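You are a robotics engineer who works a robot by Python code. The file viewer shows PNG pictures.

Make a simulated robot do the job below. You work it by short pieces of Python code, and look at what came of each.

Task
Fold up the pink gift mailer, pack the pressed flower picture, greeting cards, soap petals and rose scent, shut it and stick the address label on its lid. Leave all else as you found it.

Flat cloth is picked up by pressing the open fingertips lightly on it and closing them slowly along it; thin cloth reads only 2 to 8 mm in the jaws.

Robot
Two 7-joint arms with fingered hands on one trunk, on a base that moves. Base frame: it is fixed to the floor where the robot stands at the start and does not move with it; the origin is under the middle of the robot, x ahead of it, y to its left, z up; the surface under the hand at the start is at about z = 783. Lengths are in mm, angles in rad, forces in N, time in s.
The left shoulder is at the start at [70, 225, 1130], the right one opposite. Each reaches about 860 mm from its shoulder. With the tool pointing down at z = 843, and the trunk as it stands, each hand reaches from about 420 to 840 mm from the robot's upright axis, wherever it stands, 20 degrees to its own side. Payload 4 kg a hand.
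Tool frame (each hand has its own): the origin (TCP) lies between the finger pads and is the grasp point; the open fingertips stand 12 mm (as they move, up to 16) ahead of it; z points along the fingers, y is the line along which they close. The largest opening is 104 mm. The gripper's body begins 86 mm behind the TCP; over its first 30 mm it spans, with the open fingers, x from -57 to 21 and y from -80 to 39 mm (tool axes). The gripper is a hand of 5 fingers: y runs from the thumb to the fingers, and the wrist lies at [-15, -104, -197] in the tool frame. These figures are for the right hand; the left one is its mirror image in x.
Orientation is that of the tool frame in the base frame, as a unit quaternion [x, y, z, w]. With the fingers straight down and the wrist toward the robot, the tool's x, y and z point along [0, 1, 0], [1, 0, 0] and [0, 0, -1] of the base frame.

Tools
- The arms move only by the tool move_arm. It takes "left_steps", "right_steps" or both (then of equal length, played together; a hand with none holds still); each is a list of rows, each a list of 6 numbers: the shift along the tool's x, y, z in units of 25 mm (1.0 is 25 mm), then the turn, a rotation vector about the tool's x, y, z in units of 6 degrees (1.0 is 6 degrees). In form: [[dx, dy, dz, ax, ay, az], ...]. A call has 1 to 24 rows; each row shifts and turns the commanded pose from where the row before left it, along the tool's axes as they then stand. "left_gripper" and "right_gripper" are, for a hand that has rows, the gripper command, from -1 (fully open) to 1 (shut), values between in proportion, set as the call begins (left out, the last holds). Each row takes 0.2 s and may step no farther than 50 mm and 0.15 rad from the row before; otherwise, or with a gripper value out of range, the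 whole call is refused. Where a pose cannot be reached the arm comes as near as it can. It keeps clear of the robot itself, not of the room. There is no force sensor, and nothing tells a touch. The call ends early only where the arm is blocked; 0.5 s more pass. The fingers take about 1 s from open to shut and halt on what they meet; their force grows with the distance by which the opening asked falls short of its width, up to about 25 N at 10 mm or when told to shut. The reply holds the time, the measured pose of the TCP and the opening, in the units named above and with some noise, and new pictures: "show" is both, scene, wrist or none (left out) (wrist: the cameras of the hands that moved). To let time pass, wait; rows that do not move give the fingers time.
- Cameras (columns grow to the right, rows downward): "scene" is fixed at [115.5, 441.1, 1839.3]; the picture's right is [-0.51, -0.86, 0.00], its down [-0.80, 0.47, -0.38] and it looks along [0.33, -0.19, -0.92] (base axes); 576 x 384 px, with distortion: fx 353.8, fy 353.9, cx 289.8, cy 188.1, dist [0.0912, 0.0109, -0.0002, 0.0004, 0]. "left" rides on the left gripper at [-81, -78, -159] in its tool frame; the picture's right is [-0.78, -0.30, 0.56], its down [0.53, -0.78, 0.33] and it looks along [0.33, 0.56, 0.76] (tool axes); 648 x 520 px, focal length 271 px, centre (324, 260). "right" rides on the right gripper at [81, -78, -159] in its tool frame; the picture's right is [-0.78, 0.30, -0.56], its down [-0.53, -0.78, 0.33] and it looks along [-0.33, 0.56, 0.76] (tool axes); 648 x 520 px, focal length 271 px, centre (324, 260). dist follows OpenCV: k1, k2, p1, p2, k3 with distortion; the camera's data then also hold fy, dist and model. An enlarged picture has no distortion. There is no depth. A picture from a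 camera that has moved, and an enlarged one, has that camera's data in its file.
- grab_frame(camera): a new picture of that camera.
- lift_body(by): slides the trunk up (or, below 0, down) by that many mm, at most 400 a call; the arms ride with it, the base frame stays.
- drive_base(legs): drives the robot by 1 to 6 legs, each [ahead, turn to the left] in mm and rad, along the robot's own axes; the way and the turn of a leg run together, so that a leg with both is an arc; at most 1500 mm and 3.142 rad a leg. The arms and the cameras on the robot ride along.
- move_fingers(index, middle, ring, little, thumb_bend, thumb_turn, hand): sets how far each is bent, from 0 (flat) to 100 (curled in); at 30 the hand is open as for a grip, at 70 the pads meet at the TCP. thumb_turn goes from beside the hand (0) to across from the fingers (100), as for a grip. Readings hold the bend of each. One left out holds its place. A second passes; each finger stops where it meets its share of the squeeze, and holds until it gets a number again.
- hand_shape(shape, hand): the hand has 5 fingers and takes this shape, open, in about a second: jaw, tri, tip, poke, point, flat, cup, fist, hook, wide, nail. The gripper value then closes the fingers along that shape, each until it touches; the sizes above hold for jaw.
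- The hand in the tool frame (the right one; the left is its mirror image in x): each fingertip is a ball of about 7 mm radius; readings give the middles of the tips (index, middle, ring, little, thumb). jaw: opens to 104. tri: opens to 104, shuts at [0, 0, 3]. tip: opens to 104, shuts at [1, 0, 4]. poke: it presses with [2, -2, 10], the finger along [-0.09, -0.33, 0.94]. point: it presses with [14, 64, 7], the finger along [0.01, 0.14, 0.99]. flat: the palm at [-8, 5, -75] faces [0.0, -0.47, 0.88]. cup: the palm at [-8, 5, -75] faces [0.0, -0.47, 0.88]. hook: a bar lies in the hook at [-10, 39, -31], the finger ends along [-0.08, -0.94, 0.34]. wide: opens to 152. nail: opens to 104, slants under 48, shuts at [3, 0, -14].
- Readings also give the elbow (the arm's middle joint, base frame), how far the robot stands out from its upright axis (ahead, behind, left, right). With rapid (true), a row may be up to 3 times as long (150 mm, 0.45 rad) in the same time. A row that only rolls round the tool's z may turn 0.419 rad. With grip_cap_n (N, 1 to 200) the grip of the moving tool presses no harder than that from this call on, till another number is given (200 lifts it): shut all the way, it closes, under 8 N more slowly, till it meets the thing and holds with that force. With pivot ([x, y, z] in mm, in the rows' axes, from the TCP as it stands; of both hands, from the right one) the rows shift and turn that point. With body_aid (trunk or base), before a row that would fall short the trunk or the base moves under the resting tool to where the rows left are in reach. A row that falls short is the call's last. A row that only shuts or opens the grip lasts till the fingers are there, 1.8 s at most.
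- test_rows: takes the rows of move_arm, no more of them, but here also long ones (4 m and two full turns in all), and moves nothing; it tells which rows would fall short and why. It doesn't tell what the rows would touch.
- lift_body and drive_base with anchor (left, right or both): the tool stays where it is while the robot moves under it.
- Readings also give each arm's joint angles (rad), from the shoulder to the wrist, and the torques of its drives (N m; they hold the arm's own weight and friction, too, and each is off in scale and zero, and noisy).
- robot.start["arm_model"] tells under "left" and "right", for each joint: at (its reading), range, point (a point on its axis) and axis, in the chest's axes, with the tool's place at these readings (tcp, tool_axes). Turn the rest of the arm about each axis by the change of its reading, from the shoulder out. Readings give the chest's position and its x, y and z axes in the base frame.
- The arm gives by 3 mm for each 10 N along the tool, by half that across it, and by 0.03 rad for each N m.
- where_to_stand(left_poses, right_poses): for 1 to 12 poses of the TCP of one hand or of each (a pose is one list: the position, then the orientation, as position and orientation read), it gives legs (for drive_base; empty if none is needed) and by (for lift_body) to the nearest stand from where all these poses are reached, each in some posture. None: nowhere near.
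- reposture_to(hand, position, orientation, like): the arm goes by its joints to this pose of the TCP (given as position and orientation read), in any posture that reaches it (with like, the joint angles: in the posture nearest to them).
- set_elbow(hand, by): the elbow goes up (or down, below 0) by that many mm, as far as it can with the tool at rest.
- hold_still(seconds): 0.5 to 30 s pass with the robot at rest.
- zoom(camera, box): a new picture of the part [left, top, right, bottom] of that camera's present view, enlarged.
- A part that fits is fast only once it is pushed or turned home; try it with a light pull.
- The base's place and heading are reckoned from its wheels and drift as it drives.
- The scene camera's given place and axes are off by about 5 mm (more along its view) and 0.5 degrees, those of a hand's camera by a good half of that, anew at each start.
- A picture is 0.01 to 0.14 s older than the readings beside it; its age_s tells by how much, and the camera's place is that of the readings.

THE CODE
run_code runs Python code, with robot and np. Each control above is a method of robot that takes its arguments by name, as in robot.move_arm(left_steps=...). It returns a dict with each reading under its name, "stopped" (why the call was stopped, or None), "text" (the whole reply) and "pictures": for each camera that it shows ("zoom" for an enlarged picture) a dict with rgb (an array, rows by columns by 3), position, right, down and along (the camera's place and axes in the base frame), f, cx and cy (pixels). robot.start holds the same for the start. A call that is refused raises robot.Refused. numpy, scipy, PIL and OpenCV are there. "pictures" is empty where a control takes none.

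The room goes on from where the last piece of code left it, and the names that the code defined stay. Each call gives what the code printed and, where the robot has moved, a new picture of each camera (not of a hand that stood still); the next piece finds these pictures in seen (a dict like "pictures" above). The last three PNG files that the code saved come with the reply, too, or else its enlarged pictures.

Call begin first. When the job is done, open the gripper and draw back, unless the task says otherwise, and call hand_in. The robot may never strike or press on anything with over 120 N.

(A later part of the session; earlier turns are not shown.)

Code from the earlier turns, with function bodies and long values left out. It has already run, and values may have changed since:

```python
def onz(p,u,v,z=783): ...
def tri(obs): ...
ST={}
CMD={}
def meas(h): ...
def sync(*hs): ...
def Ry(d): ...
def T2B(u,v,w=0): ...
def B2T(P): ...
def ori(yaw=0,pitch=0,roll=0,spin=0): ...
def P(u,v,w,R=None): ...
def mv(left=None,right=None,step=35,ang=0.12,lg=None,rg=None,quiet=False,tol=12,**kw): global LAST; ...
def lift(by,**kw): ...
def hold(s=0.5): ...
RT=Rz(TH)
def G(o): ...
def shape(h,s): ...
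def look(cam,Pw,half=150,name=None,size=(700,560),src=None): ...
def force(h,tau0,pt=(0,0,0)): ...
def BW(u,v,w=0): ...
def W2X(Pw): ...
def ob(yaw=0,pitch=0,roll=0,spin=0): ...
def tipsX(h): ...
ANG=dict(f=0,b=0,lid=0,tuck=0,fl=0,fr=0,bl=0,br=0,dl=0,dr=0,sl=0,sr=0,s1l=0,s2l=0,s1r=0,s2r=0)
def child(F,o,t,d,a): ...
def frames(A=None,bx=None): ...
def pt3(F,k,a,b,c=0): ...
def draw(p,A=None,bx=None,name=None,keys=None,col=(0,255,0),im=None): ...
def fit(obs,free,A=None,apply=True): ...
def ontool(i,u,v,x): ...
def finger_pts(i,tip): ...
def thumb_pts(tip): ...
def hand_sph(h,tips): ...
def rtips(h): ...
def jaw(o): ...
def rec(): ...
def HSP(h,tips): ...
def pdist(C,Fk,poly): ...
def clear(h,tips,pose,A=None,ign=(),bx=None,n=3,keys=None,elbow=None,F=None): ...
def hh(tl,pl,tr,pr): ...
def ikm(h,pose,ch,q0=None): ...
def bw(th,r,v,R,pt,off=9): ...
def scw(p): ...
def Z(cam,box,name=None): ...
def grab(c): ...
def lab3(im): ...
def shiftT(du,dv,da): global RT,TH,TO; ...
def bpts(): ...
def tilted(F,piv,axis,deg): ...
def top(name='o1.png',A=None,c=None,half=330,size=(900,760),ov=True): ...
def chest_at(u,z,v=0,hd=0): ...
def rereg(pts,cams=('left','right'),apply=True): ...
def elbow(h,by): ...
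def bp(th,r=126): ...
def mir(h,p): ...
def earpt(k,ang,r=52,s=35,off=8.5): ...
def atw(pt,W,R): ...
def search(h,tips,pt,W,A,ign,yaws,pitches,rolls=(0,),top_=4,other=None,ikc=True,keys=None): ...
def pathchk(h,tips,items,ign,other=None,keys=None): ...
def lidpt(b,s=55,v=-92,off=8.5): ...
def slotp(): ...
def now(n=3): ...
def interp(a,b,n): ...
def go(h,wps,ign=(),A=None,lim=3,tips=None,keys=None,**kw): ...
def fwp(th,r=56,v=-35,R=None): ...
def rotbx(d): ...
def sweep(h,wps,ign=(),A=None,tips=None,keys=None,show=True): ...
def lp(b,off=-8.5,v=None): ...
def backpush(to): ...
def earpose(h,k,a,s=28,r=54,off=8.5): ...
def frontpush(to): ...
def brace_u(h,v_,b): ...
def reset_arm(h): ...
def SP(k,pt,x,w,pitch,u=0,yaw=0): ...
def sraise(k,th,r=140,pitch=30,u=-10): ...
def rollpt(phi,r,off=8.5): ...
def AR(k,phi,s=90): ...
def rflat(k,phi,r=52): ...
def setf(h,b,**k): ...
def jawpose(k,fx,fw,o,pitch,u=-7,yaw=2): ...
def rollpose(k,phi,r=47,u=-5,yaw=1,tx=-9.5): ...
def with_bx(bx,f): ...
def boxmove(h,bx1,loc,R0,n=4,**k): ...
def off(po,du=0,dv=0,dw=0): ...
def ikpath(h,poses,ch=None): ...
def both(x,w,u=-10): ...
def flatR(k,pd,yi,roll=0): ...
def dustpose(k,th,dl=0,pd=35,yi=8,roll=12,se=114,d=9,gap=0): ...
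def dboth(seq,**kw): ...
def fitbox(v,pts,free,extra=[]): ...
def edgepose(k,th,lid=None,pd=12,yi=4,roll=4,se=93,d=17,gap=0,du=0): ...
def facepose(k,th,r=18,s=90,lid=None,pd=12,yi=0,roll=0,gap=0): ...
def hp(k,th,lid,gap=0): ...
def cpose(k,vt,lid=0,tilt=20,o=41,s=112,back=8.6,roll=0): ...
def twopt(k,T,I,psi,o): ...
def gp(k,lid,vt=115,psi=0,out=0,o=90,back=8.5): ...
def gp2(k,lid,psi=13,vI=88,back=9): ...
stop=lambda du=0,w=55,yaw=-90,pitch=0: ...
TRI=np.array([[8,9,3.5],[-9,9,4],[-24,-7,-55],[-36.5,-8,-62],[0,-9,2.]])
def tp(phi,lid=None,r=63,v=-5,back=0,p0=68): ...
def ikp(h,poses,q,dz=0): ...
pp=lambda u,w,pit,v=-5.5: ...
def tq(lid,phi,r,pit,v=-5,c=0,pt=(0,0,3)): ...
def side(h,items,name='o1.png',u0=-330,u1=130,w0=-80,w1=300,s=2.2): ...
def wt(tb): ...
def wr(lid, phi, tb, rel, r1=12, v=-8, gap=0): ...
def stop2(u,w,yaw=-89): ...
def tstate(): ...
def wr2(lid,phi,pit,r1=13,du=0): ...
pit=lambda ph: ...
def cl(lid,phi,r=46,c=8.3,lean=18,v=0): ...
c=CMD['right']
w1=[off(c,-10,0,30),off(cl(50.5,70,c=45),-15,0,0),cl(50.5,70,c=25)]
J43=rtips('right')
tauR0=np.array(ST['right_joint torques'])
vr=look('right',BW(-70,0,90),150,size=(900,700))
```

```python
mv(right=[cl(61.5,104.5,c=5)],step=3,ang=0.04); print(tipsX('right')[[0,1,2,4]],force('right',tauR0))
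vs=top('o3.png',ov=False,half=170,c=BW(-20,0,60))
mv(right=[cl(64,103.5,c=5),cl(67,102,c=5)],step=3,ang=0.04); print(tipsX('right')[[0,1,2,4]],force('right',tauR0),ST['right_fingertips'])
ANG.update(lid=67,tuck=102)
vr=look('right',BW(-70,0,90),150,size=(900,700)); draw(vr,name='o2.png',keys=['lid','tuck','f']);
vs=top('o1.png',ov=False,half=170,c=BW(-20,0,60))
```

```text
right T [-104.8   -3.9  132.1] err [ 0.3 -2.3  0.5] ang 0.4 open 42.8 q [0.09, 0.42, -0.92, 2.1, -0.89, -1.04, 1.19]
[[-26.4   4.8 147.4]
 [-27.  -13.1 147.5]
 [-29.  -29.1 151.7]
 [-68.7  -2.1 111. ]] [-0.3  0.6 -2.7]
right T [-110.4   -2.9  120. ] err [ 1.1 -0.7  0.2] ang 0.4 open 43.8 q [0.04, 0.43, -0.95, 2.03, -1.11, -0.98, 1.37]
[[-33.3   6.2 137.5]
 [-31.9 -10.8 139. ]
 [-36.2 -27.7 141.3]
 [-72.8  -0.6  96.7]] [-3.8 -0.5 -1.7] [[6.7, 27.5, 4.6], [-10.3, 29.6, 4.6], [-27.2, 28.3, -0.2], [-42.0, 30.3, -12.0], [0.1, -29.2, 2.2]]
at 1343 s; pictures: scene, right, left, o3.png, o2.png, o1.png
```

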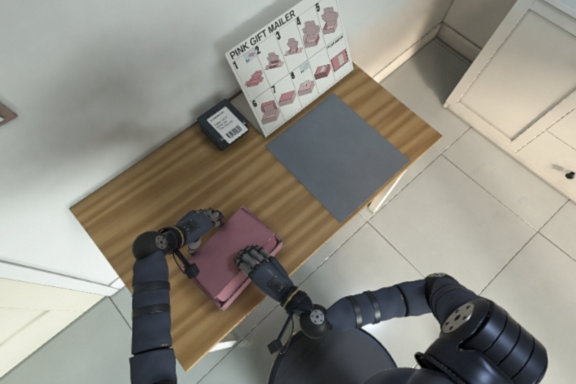

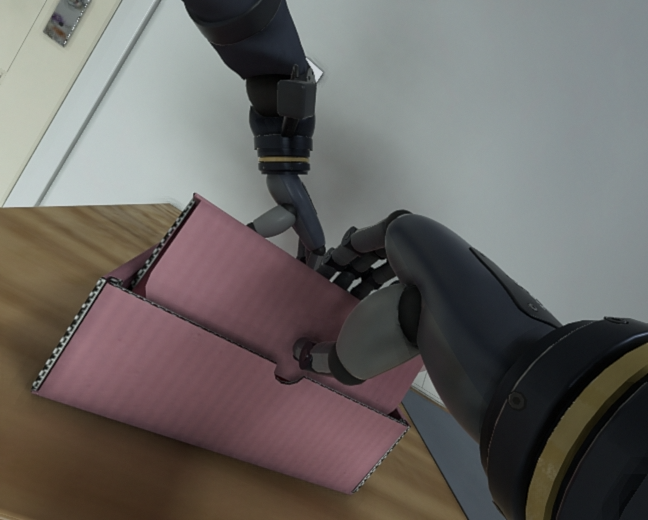

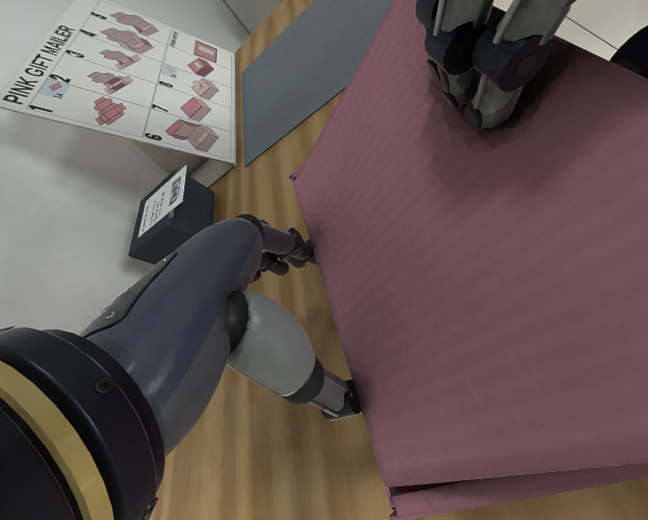

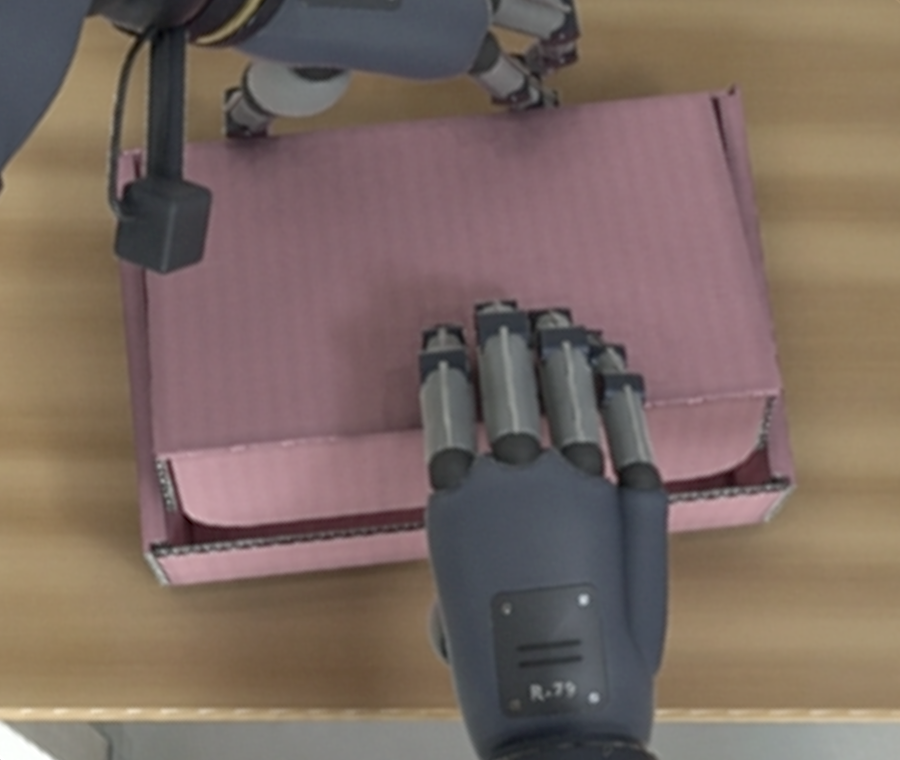

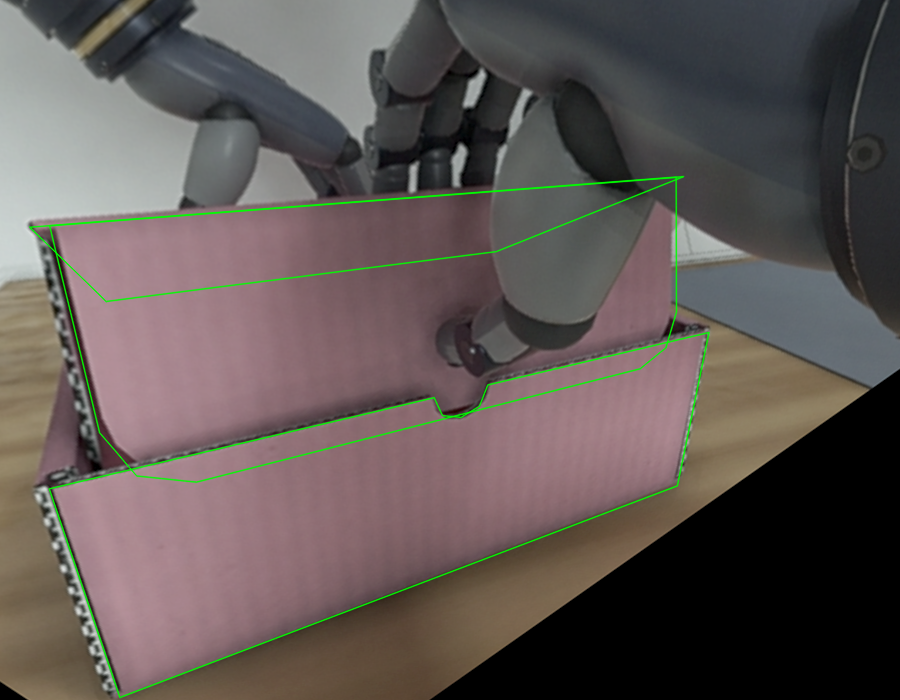

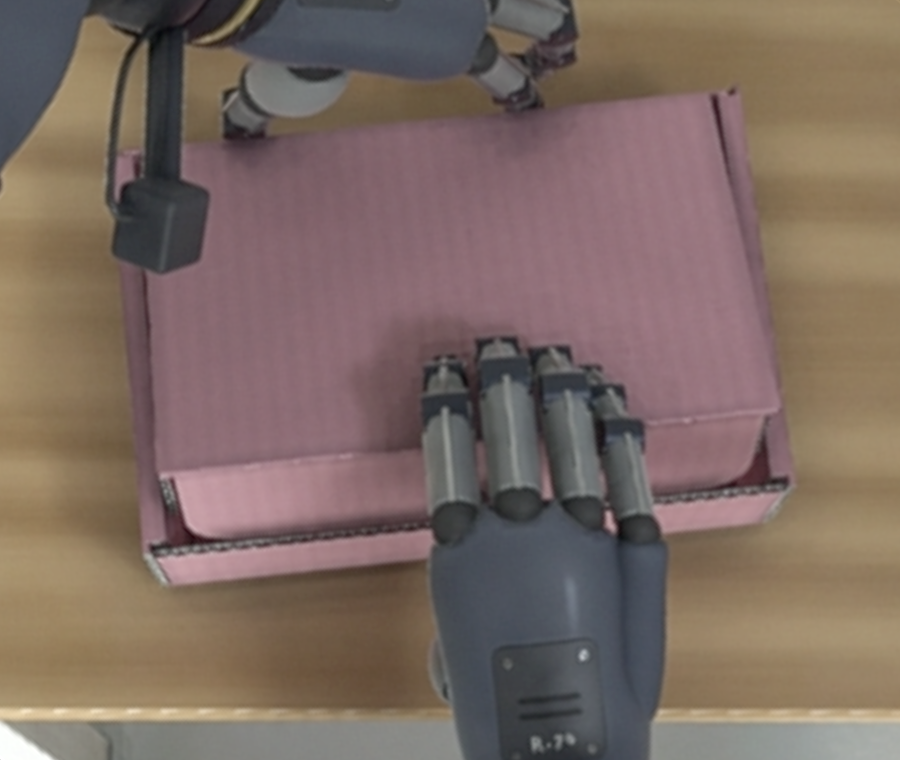

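```python
def pl(lid,pit,s=126,c=8,v=-10):
    F=frames({'lid':lid}); return atw(J43[1],pt3(F,'lid',s,v,-c),ob(0,pit))
F=frames(); x=(meas('right')[0]+meas('right')[1]@rtips('right')[1]-F['lid'][0])@F['lid'][1]; print(x)
s0=x[0]; c0=-x[2]; print(np.linalg.norm(pl(67,48.5,s0,c0-1)[0]-CMD['right'][0]))
wp=[pl(68,40,s0,7),pl(69,30,s0,7),pl(71,22,s0,7),pl(76,20,s0+1,7),pl(82,20,s0+2,7)]
for p,a in zip(wp,(68,69,71,76,82)): print(clear('right',J43,p,dict(lid=a,tuck=95),n=3))
ikp('right',wp+[pl(92,20,s0+2)],ST['right_joint angles'])
tauR0=np.array(ST['right_joint torques'])
mv(right=wp,step=4,ang=0.05); print(tipsX('right')[[0,1,2,4]],force('right',tauR0),ST['right_fingertips'])
ANG.update(lid=82,tuck=91)
vr=look('right',BW(-70,0,70),150,size=(900,700)); draw(vr,name='o2.png',keys=['lid','tuck','f']);
vs=top('o1.png',ov=False,half=170,c=BW(-20,0,60))
```

```text
[124.  -10.8 -11.2]
3.093656522233284
[(-3, 'thumb2', 'tuck'), (-1, 'middle2', 'lid'), (12, 'thumb2', 'f')]
[(-1, 'middle2', 'lid'), (5, 'thumb2', 'tuck'), (19, 'thumb2', 'f')]
[(-1, 'middle2', 'lid'), (12, 'thumb2', 'tuck'), (24, 'thumb2', 'f')]
[(-1, 'index2', 'lid'), (16, 'thumb2', 'tuck'), (20, 'thumb2', 'f')]
[(-1, 'index2', 'lid'), (17, 'middle2', 'tuck'), (17, 'thumb2', 'f')]
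[0.42, 0.36, 0.34, 0.35, 0.36, 0.41] [0.15, 0.39, -0.9, 2.11, -0.44, -1.27, 0.97]
right T [-126.8   -4.2  100.9] err [ 1.6 -1.4  1.4] ang 0.5 open 41.3 q [0.16, 0.37, -0.87, 2.15, -0.4, -1.32, 0.9]
[[-43.1   5.  106.8]
 [-43.7 -10.7 106.4]
 [-45.  -27.4 111. ]
 [-97.9  -0.1  88.2]] [ 3.2  2.1 -0.9] [[5.3, 28.7, 4.2], [-10.4, 28.0, 4.5], [-27.2, 28.3, -0.2], [-42.0, 30.3, -12.0], [0.4, -29.1, 2.8]]
at 1349 s; pictures: scene, right, left, o2.png, o1.png
```

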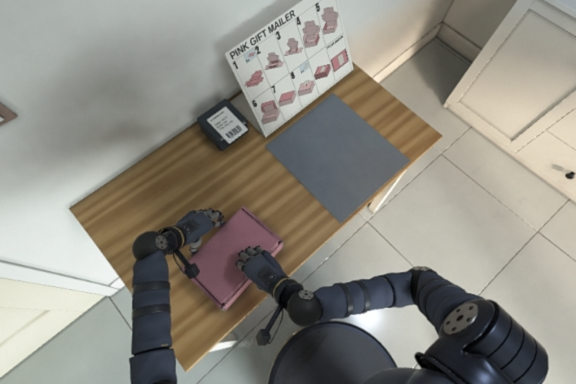

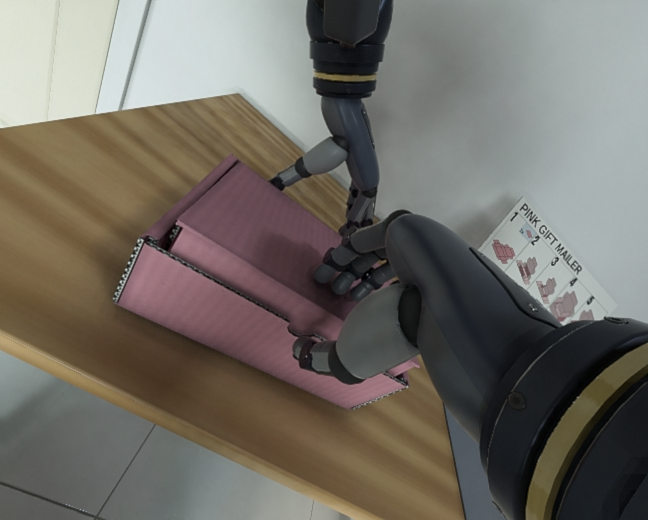

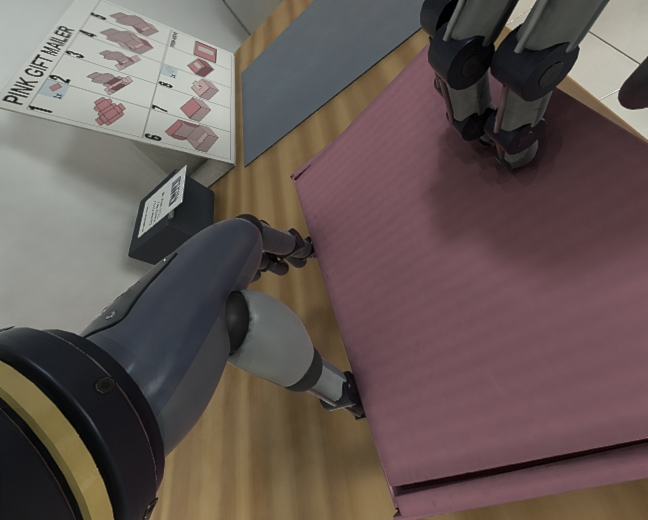

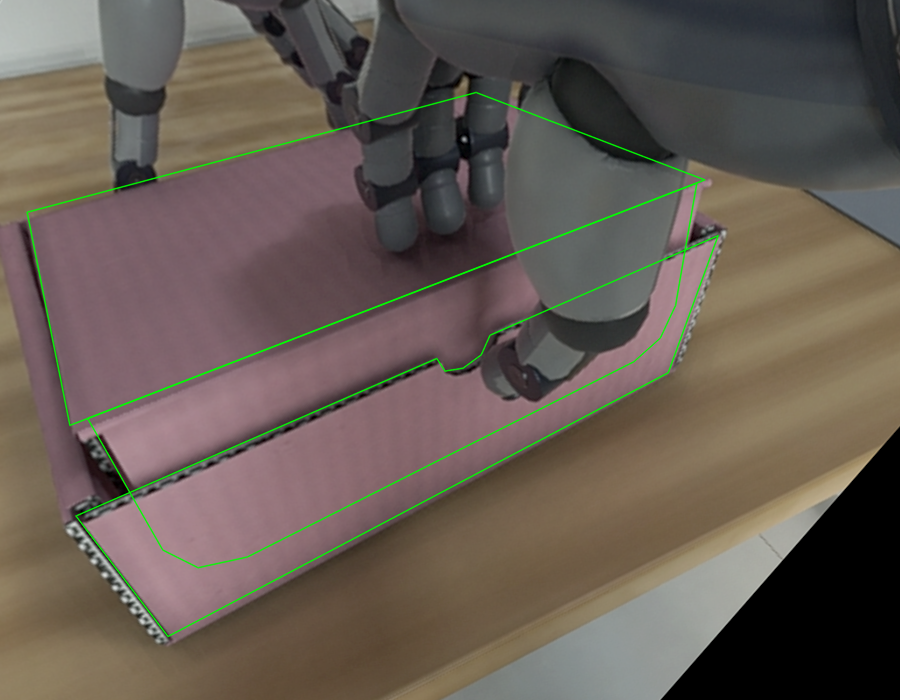

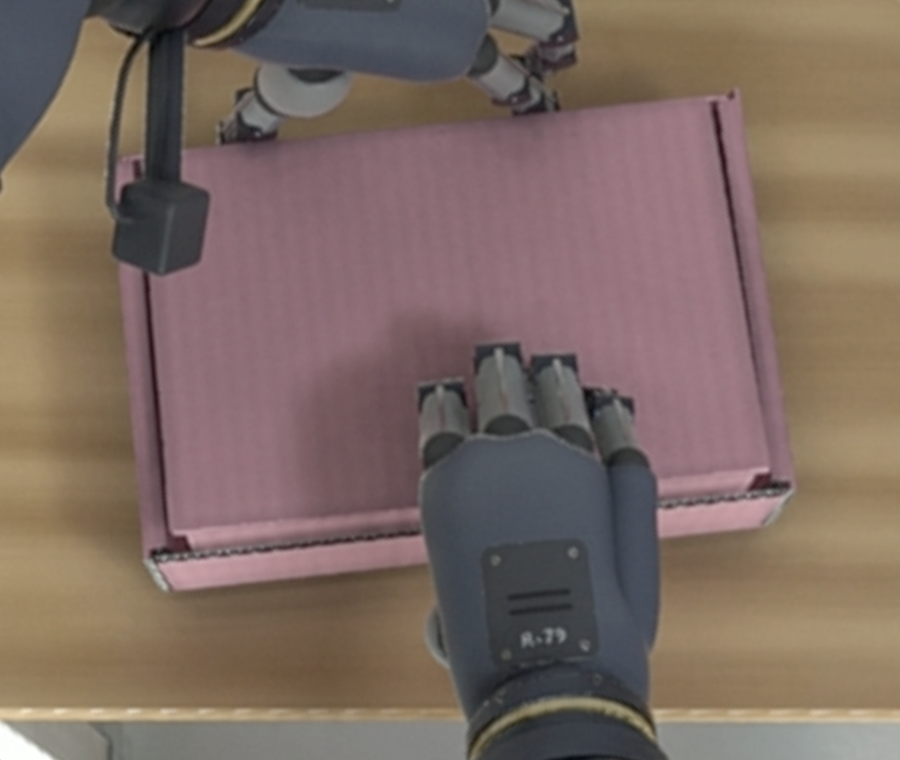

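```python
for a in (86,89,91.5):
    mv(right=[pl(a,20,s0+3,7)],step=3,quiet=True); print(a,tipsX('right')[[0,1]].tolist(),force('right',tauR0),((meas('right')[0]-CMD['right'][0])@RT).round(1))
ANG.update(lid=91,tuck=89)
vr=look('right',BW(-60,0,70),150,size=(900,700),name='o3.png')
hold(8)
c=CMD['right']; mv(right=[off(c,0,0,12),off(c,-5,0,45)],step=6)
hold(2)
ANG.update(lid=90,tuck=90)
vr=look('right',BW(-60,0,70),150,size=(900,700),name='o2.png')
vs=top('o1.png',ov=False,half=170,c=BW(-20,0,60))
```

```text
86 [[-45.33738972385842, 5.836832578480513, 96.90202087841237], [-45.88699200892352, -9.865773181442465, 96.45917815612324]] [ 2.2  1.6 -1.5] [ 1.8 -0.5  0.2]
89 [[-46.102502419056215, 5.143571422657413, 88.62619583877085], [-46.65597147247479, -10.559569016498392, 88.20780325392047]] [ 2.6  2.5 -0.2] [ 1.8 -1.2 -1.5]
91.5 [[-47.58921791917948, 4.79412517915625, 84.12937512304757], [-47.32689076495642, -11.505177977152005, 84.36154119059108]] [ 2.3 -0.8  0.3] [ 0.7 -1.7 -0.5]
right T [-135.5   -6.1  123.5] err [ 1.4 -2.5 -0.3] ang 0.3 open 41.8 q [0.17, 0.36, -0.86, 2.23, -0.39, -1.4, 0.86]
at 1364 s; pictures: scene, right, o3.png, o2.png, o1.png
```

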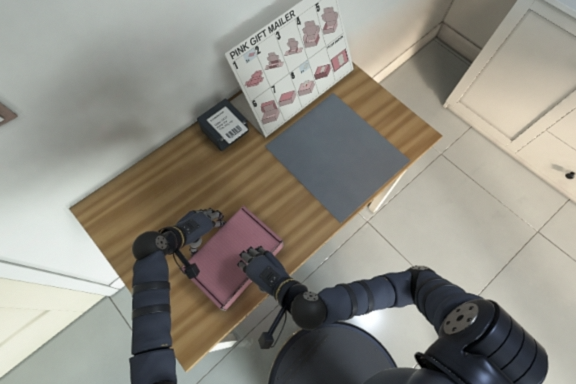

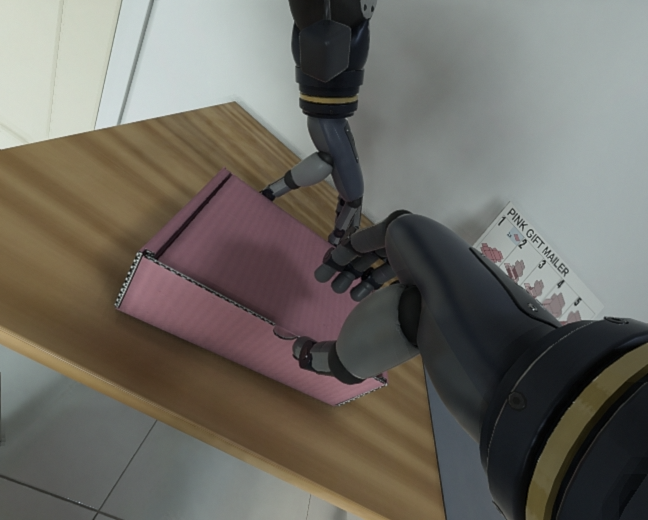

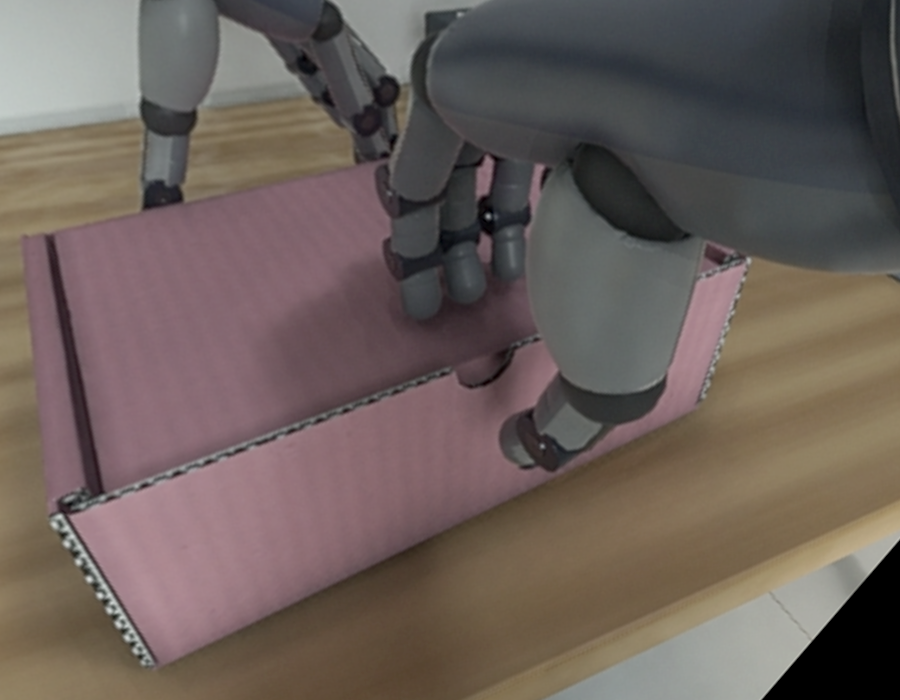

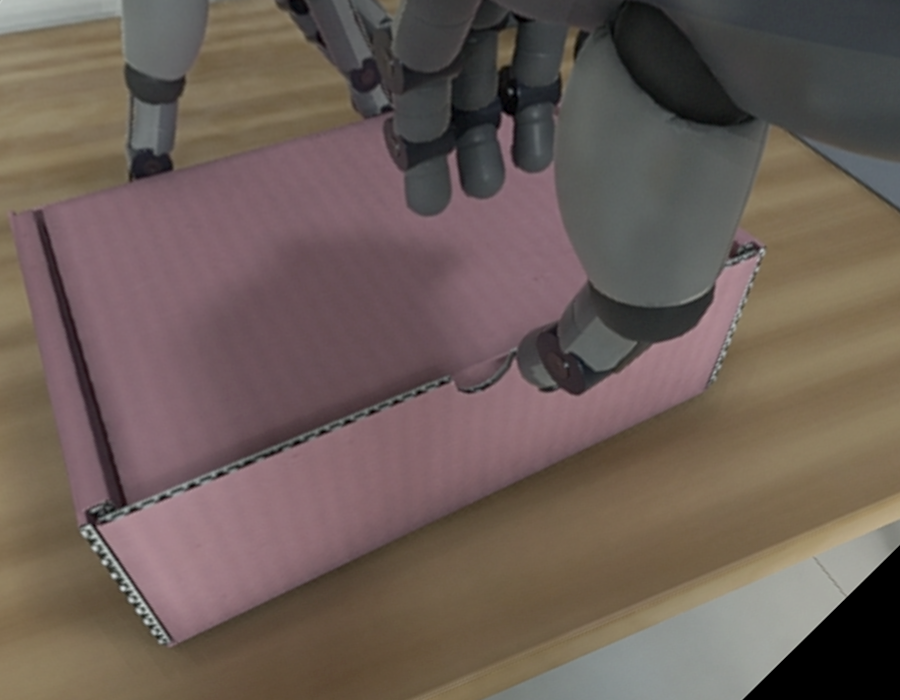

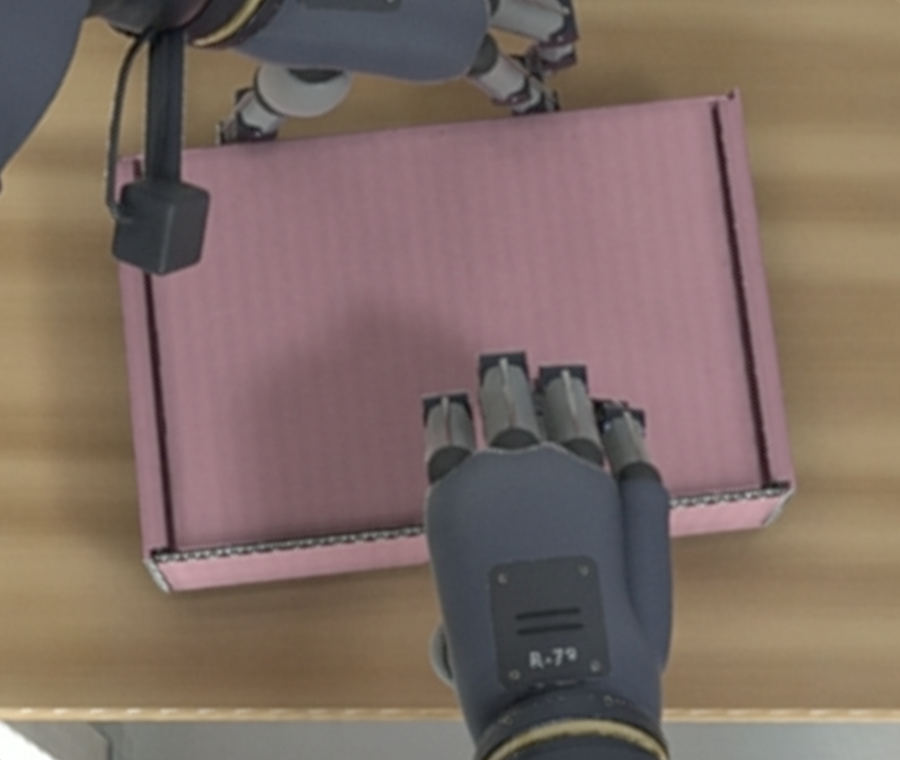

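```python
ANG.update(lid=91.5,tuck=89)
c=CMD['left']; mv(left=[off(c,10,0,0),off(c,12,0,70)],step=12)
c=CMD['right']; mv(right=[off(c,10,-20,50)],step=15)
LD=T2B(300,-245,80)
v1=look('scene',LD,130,size=(800,700),name='o1.png')
v2=look('left',LD,130,size=(800,700),name='o2.png')
v3=look('left',T2B(230,-560,130),260,size=(1000,700),name='o3.png')
```

```text
left T [ 44.1  25.9 135.3] err [-2.3  0.9  1.3] ang 0.0 open 100.3 q [1.11, 0.08, -0.96, 0.84, 1.37, -1.22, -0.94]
right T [-125.1  -25.4  175.5] err [-0.1 -2.8  1.7] ang 0.3 open 41.7 q [0.26, 0.37, -0.78, 2.32, -0.25, -1.53, 0.78]
at 1367 s; pictures: scene, right, left, o1.png, o2.png, o3.png
```

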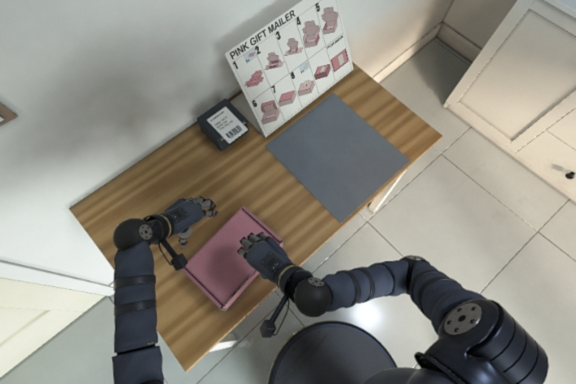

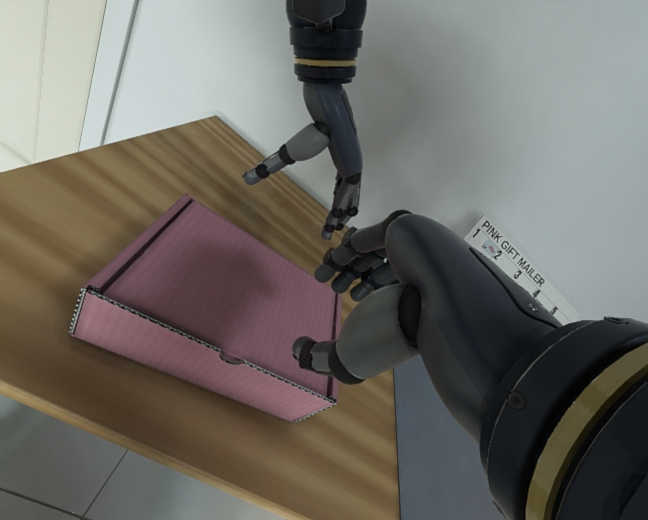

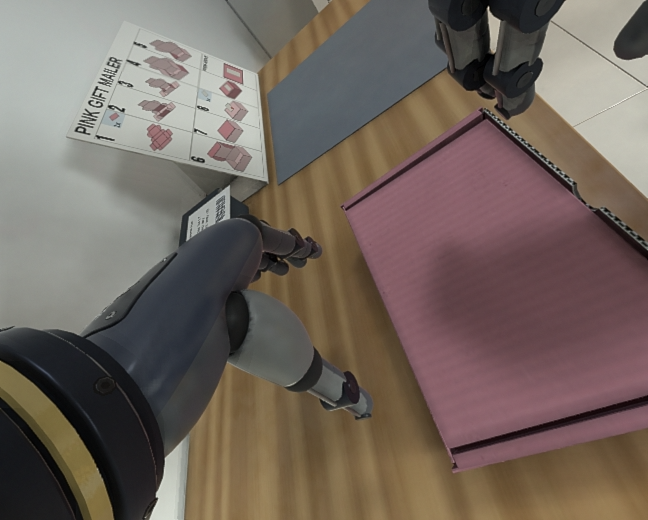

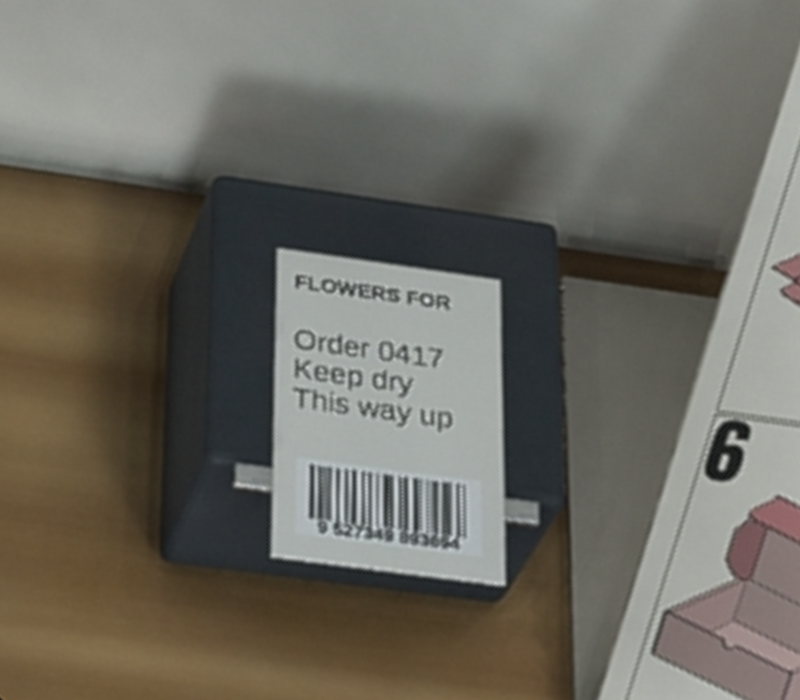

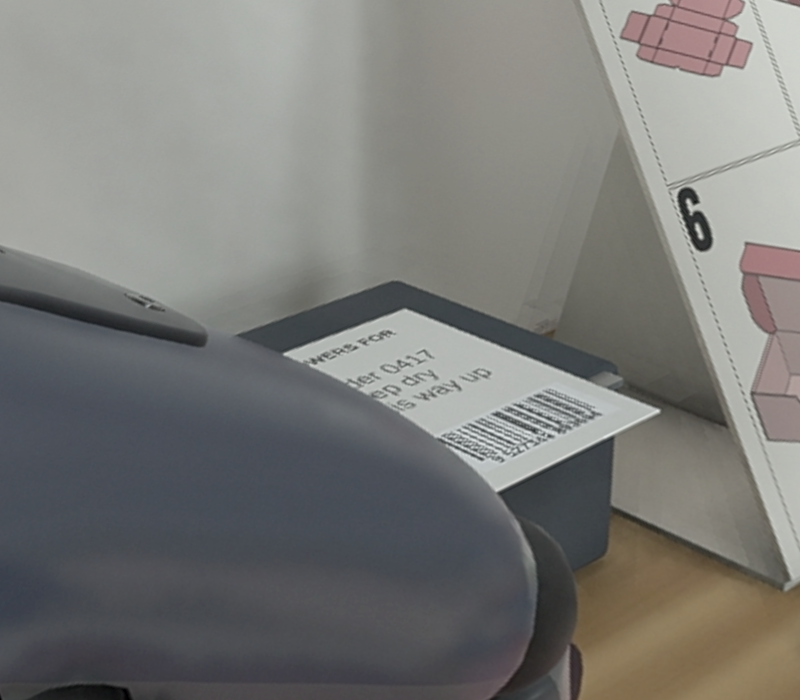

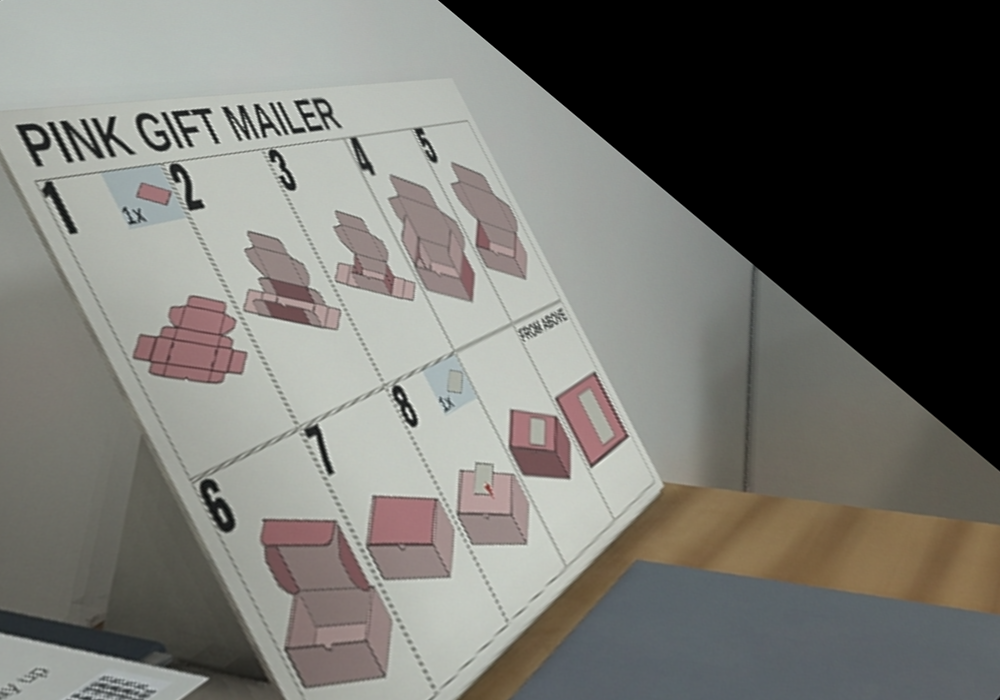

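```python
for nm,a,b in(('far R',(500,280),(407,308)),('near R',(506,586),(661,411)),('disp foot FR',(498,602),(605,556)),('disp top back R',(555,227),(397,281)),('bar R front',(538,526),(622,383))):
    r=tri([(v1,*a),(v2,*b)]); print(nm,B2T(r[0] if isinstance(r,tuple) else r),r[1] if isinstance(r,tuple) else '')
```

```text
far R [ 335.7 -281.7   73.8] [0.9, 0.9]
near R [ 222.2 -282.    72.9] [0.3, 0.3]
disp foot FR [ 256.3 -302.4   -2.8] [0.2, 0.2]
disp top back R [ 362.2 -302.5   70.9] [0.8, 0.8]
bar R front [ 247.  -294.    70.2] [0.2, 0.2]
at 1367 s; pictures: none, as the robot has not moved
```

```python
for nm,a in(('farL',(276,248)),('farR',(500,280)),('nearR',(506,586)),('nearL',(271,557)),('barL front',(235,488)),('barL back',(235,464)),('top front L',(211,458)),('top back L',(214,178))):
    print(nm,B2T(onz(v1,*a,z=783+73.5)))
print(B2T(onz(v1,163,560,783)))
print(ST['robot x, y, heading'],ST['stands out'],ST['chest position'],ST['trunk travel left (down, up)'], B2T(list(ST['robot x, y, heading'][:2])+[783]))
```

```text
farL [ 334.6 -203.8   76.3]
farR [ 334.9 -280.5   76.3]
nearR [ 220.7 -280.8   76.3]
nearL [ 220.5 -204.3   76.3]
barL front [ 243.2 -192.2   76.3]
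barL back [ 251.8 -192.    76.3]
top front L [ 252.9 -184.2   76.3]
top back L [ 358.4 -182.3   76.3]
[ 253.6 -184.5    2.8]
[-195.7, 384.5, 0.265] [698.0, 270.0, 315.0, 406.0] [-195.4, 381.9, 1241.3] [-737.0, 203.0] [-588.3   38.2    2.8]
at 1367 s; pictures: none, as the robot has not moved
```

```python
c=CMD['left']; go('left',[off(c,-10,90,50)],quiet=True)
lp=lambda u,w,pit,v=-243,yaw=0: atw((0,0,3),T2B(u,v,w),ori(yaw,pit))
for dz in (0,-60,-120,-160):
    print(dz,end=' '); ikp('right',[P(-60,-200,200,ori(0,35)),lp(100,130,55),lp(170,80,62),lp(234,73.5,62),lp(234,73.5,68)],ST['right_joint angles'],dz)
print(clear('right',TRI,lp(234,73.5,62)),clear('right',TRI,lp(234,73.5,68)),clear('right',TRI,lp(180,73.5,62)))
```

```text
left [((57, 'index2', 'b'), 0.53, 114)]
0 [0.21, 0.67, 0.46, -27, -41] [0.89, 0.11, 0.77, 0.05, -0.79, 0.91, 0.15]
-60 [0.12, 0.82, 0.52, 0.49, 0.47] [0.74, 0.08, 0.27, 0.5, -0.42, 0.62, 0.29]
-120 [0.07, 0.73, 0.63, 0.56, 0.51] [0.64, 0.11, 0.13, 0.86, -0.38, 0.35, 0.4]
-160 [0.06, 0.66, 0.69, 0.62, 0.55] [0.63, 0.15, 0.05, 1.0, -0.31, 0.21, 0.42]
[(25, 'cam', 'sr'), (26, 'cam', 's1r'), (30, 'cam', 'b')] [(9, 'wrist', 'table'), (26, 'cam', 'sr'), (30, 'cam', 'b')] [(20, 'cam', 's1r'), (20, 'cam', 'sr'), (26, 'cam', 'br')]
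at 1368 s; pictures: scene, left
```

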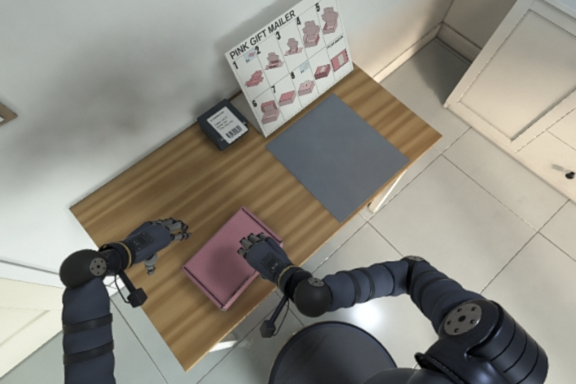

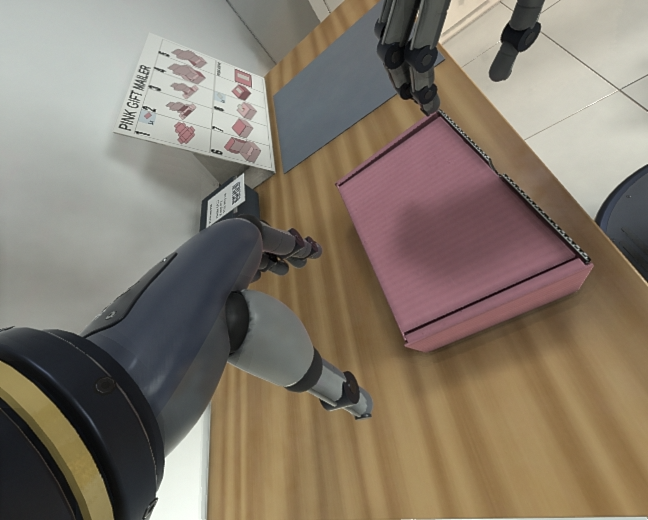

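```python
go('right',[P(-60,-90,190,ori(0,30)),P(30,-200,170,ori(0,45))],step=25)
shape('right','tri')
lift(-110,anchor='both')
print([B2T(meas(h)[0]) for h in('left','right')])
go('right',[lp(100,130,55),lp(170,85,62)],step=20,rg=G(30))
hold(0.5)
print(B2T(np.array(ST['right_elbow'])), ST['right_fingertips'])
vr=look('right',T2B(270,-243,70),100,size=(900,700),name='o2.png')
vs=look('scene',T2B(230,-243,70),200,size=(900,700),name='o1.png')
```

```text
right [((76, 'thumb2', 'f'), 0.2, 125), ((76, 'thumb2', 's1r'), 0.3, 151)]
right T [  28.9 -201.   170.8] err [-1.1 -1.   0.8] ang 0.4 open 41.7 q [0.15, 0.67, -0.44, 1.93, -0.44, -0.67, 1.11]
chest [-196.0, 382.4, 1132.7] None
[array([ 26.4, 112.6, 185. ]), array([  29.9, -201.3,  171.3])]
right [((62, 'cam', 's1r'), 0.47, 214), ((20, 'cam', 's1r'), 0.61, 207)]
right T [ 169.8 -241.7   85.9] err [ 2.4  1.3 -0.5] ang 0.4 open 30.6 q [0.4, 0.19, 0.02, 1.31, -0.92, 0.03, 1.1]
[-364.8 -246.4   60.8] [[8.2, 21.7, 3.8], [-8.8, 22.3, 5.0], [-25.7, -6.7, -56.4], [-36.0, -8.4, -62.3], [-0.3, -23.0, 3.3]]
at 1377 s; pictures: scene, right, o2.png, o1.png
```

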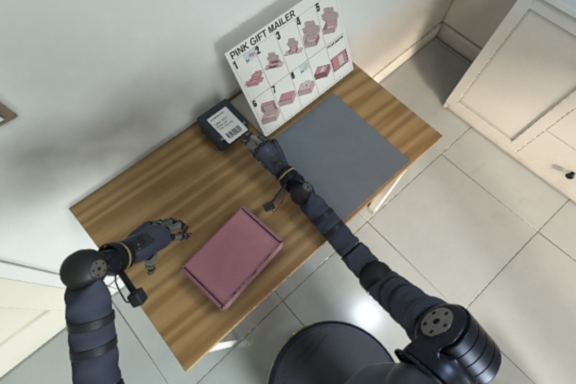

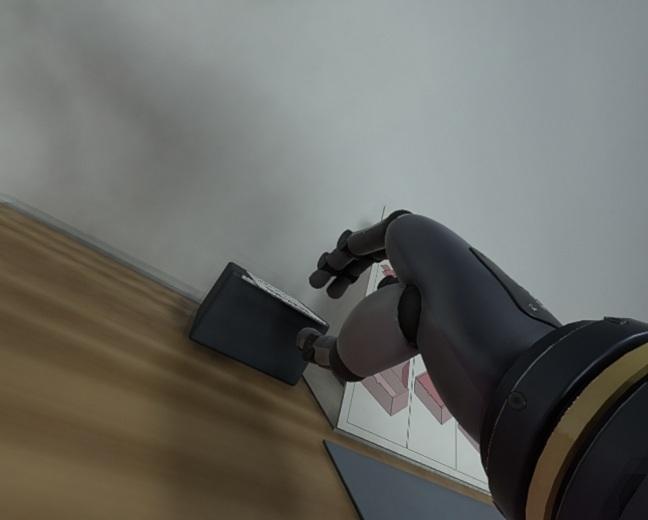

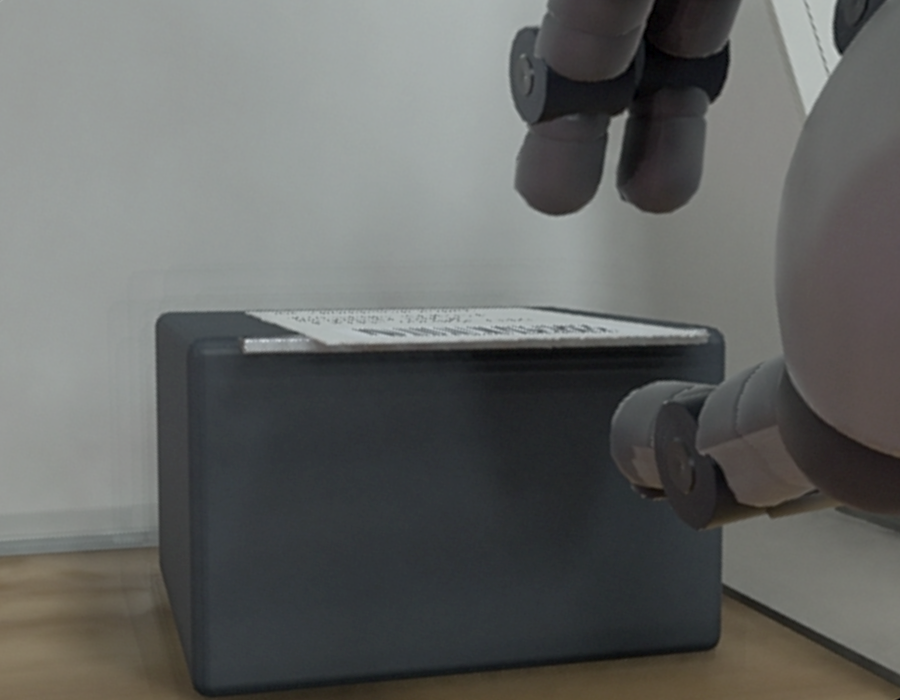

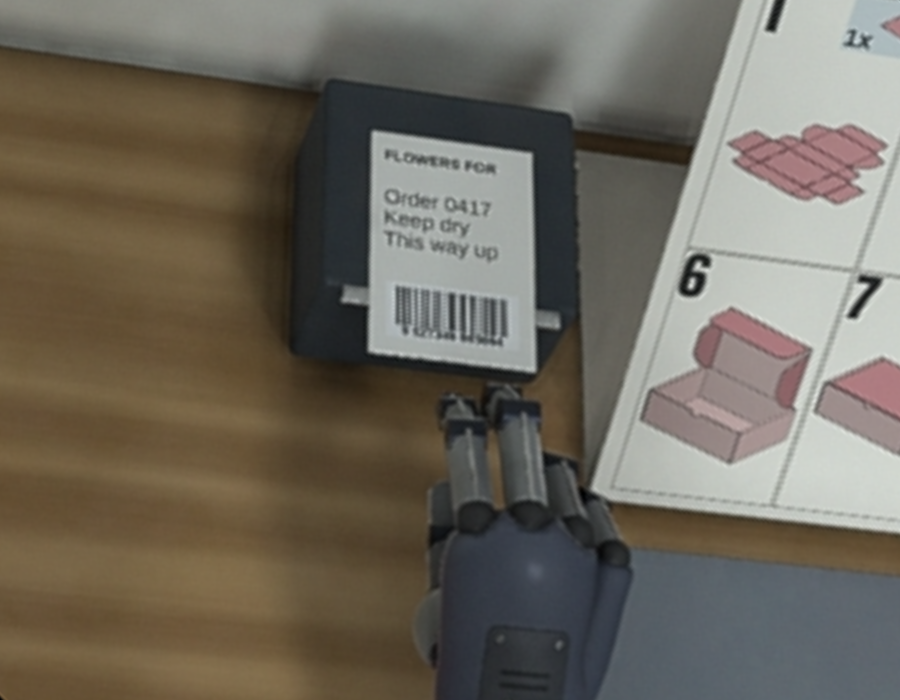

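```python
for nm,a,b in(('nearL',(368,353),(327,345)),('nearR',(537,372),(708,337)),('farL',(372,131),(246,312)),('farR',(533,152),(522,307)),('bar L',(342,303),(244,346))):
    r=tri([(vs,*a),(vr,*b)]); print(nm,B2T(r[0]),r[1])
elbow('right',35); sync('right'); print(B2T(np.array(ST['right_elbow'])))
```

```text
nearL [ 220.4 -204.9   75.4] [0.6, 0.6]
nearR [ 221.6 -281.4   75.4] [0.2, 0.2]
farL [ 335.1 -205.6   75.7] [1.1, 1.1]
farR [ 335.8 -282.3   76. ] [1.0, 1.0]
bar L [ 244.7 -193.3   73.7] [0.7, 0.7]
right [0.5, -0.18, 0.55, 1.31, -1.8, 0.44, 1.47] [-342.5 -131.1   74.9]
[-342.5 -131.1   74.9]
at 1379 s; pictures: scene
```

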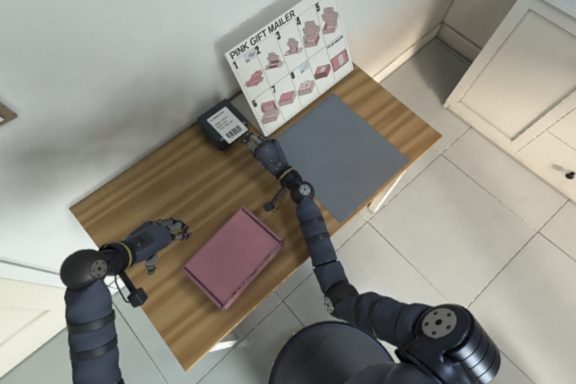

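```python
elbow('right',-15); hold(0.5); sync('right')
wp=[lp(195,76,62),lp(218,75,62),lp(233,75,62)]
print(sweep('right',wp))
mv(right=wp,step=8,rg=G(26))
p,R=meas('right'); print([B2T(p+R@np.array(t)) for t in ST['right_fingertips']], B2T(np.array(ST['right_elbow'])))
vr=look('right',T2B(240,-243,70),70,size=(900,700),name='o2.png')
vs=look('scene',T2B(250,-243,70),130,size=(900,700),name='o1.png')
```

```text
right [0.45, -0.06, 0.38, 1.31, -1.7, 0.3, 1.54] [-350.  -166.4   60.4]
right [((21, 'cam', 's1r'), 0.32, 209), ((24, 'cam', 's1r'), 0.32, 207), ((25, 'cam', 's1r'), 0.32, 206)]
21
right T [ 230.1 -242.4   76.9] err [-0.3  0.6  0.5] ang 0.1 open 26.8 q [0.66, -0.03, 0.43, 0.94, -1.28, 0.33, 1.02]
[array([ 243.1, -234.7,   92.7]), array([ 242.4, -252. ,   92.8]), array([ 179. , -267. ,   96.8]), array([ 172. , -277.6,   99.3]), array([ 222.7, -241.9,   57.5])] [-292.2 -174.5  101.7]
at 1382 s; pictures: scene, right, o2.png, o1.png
```

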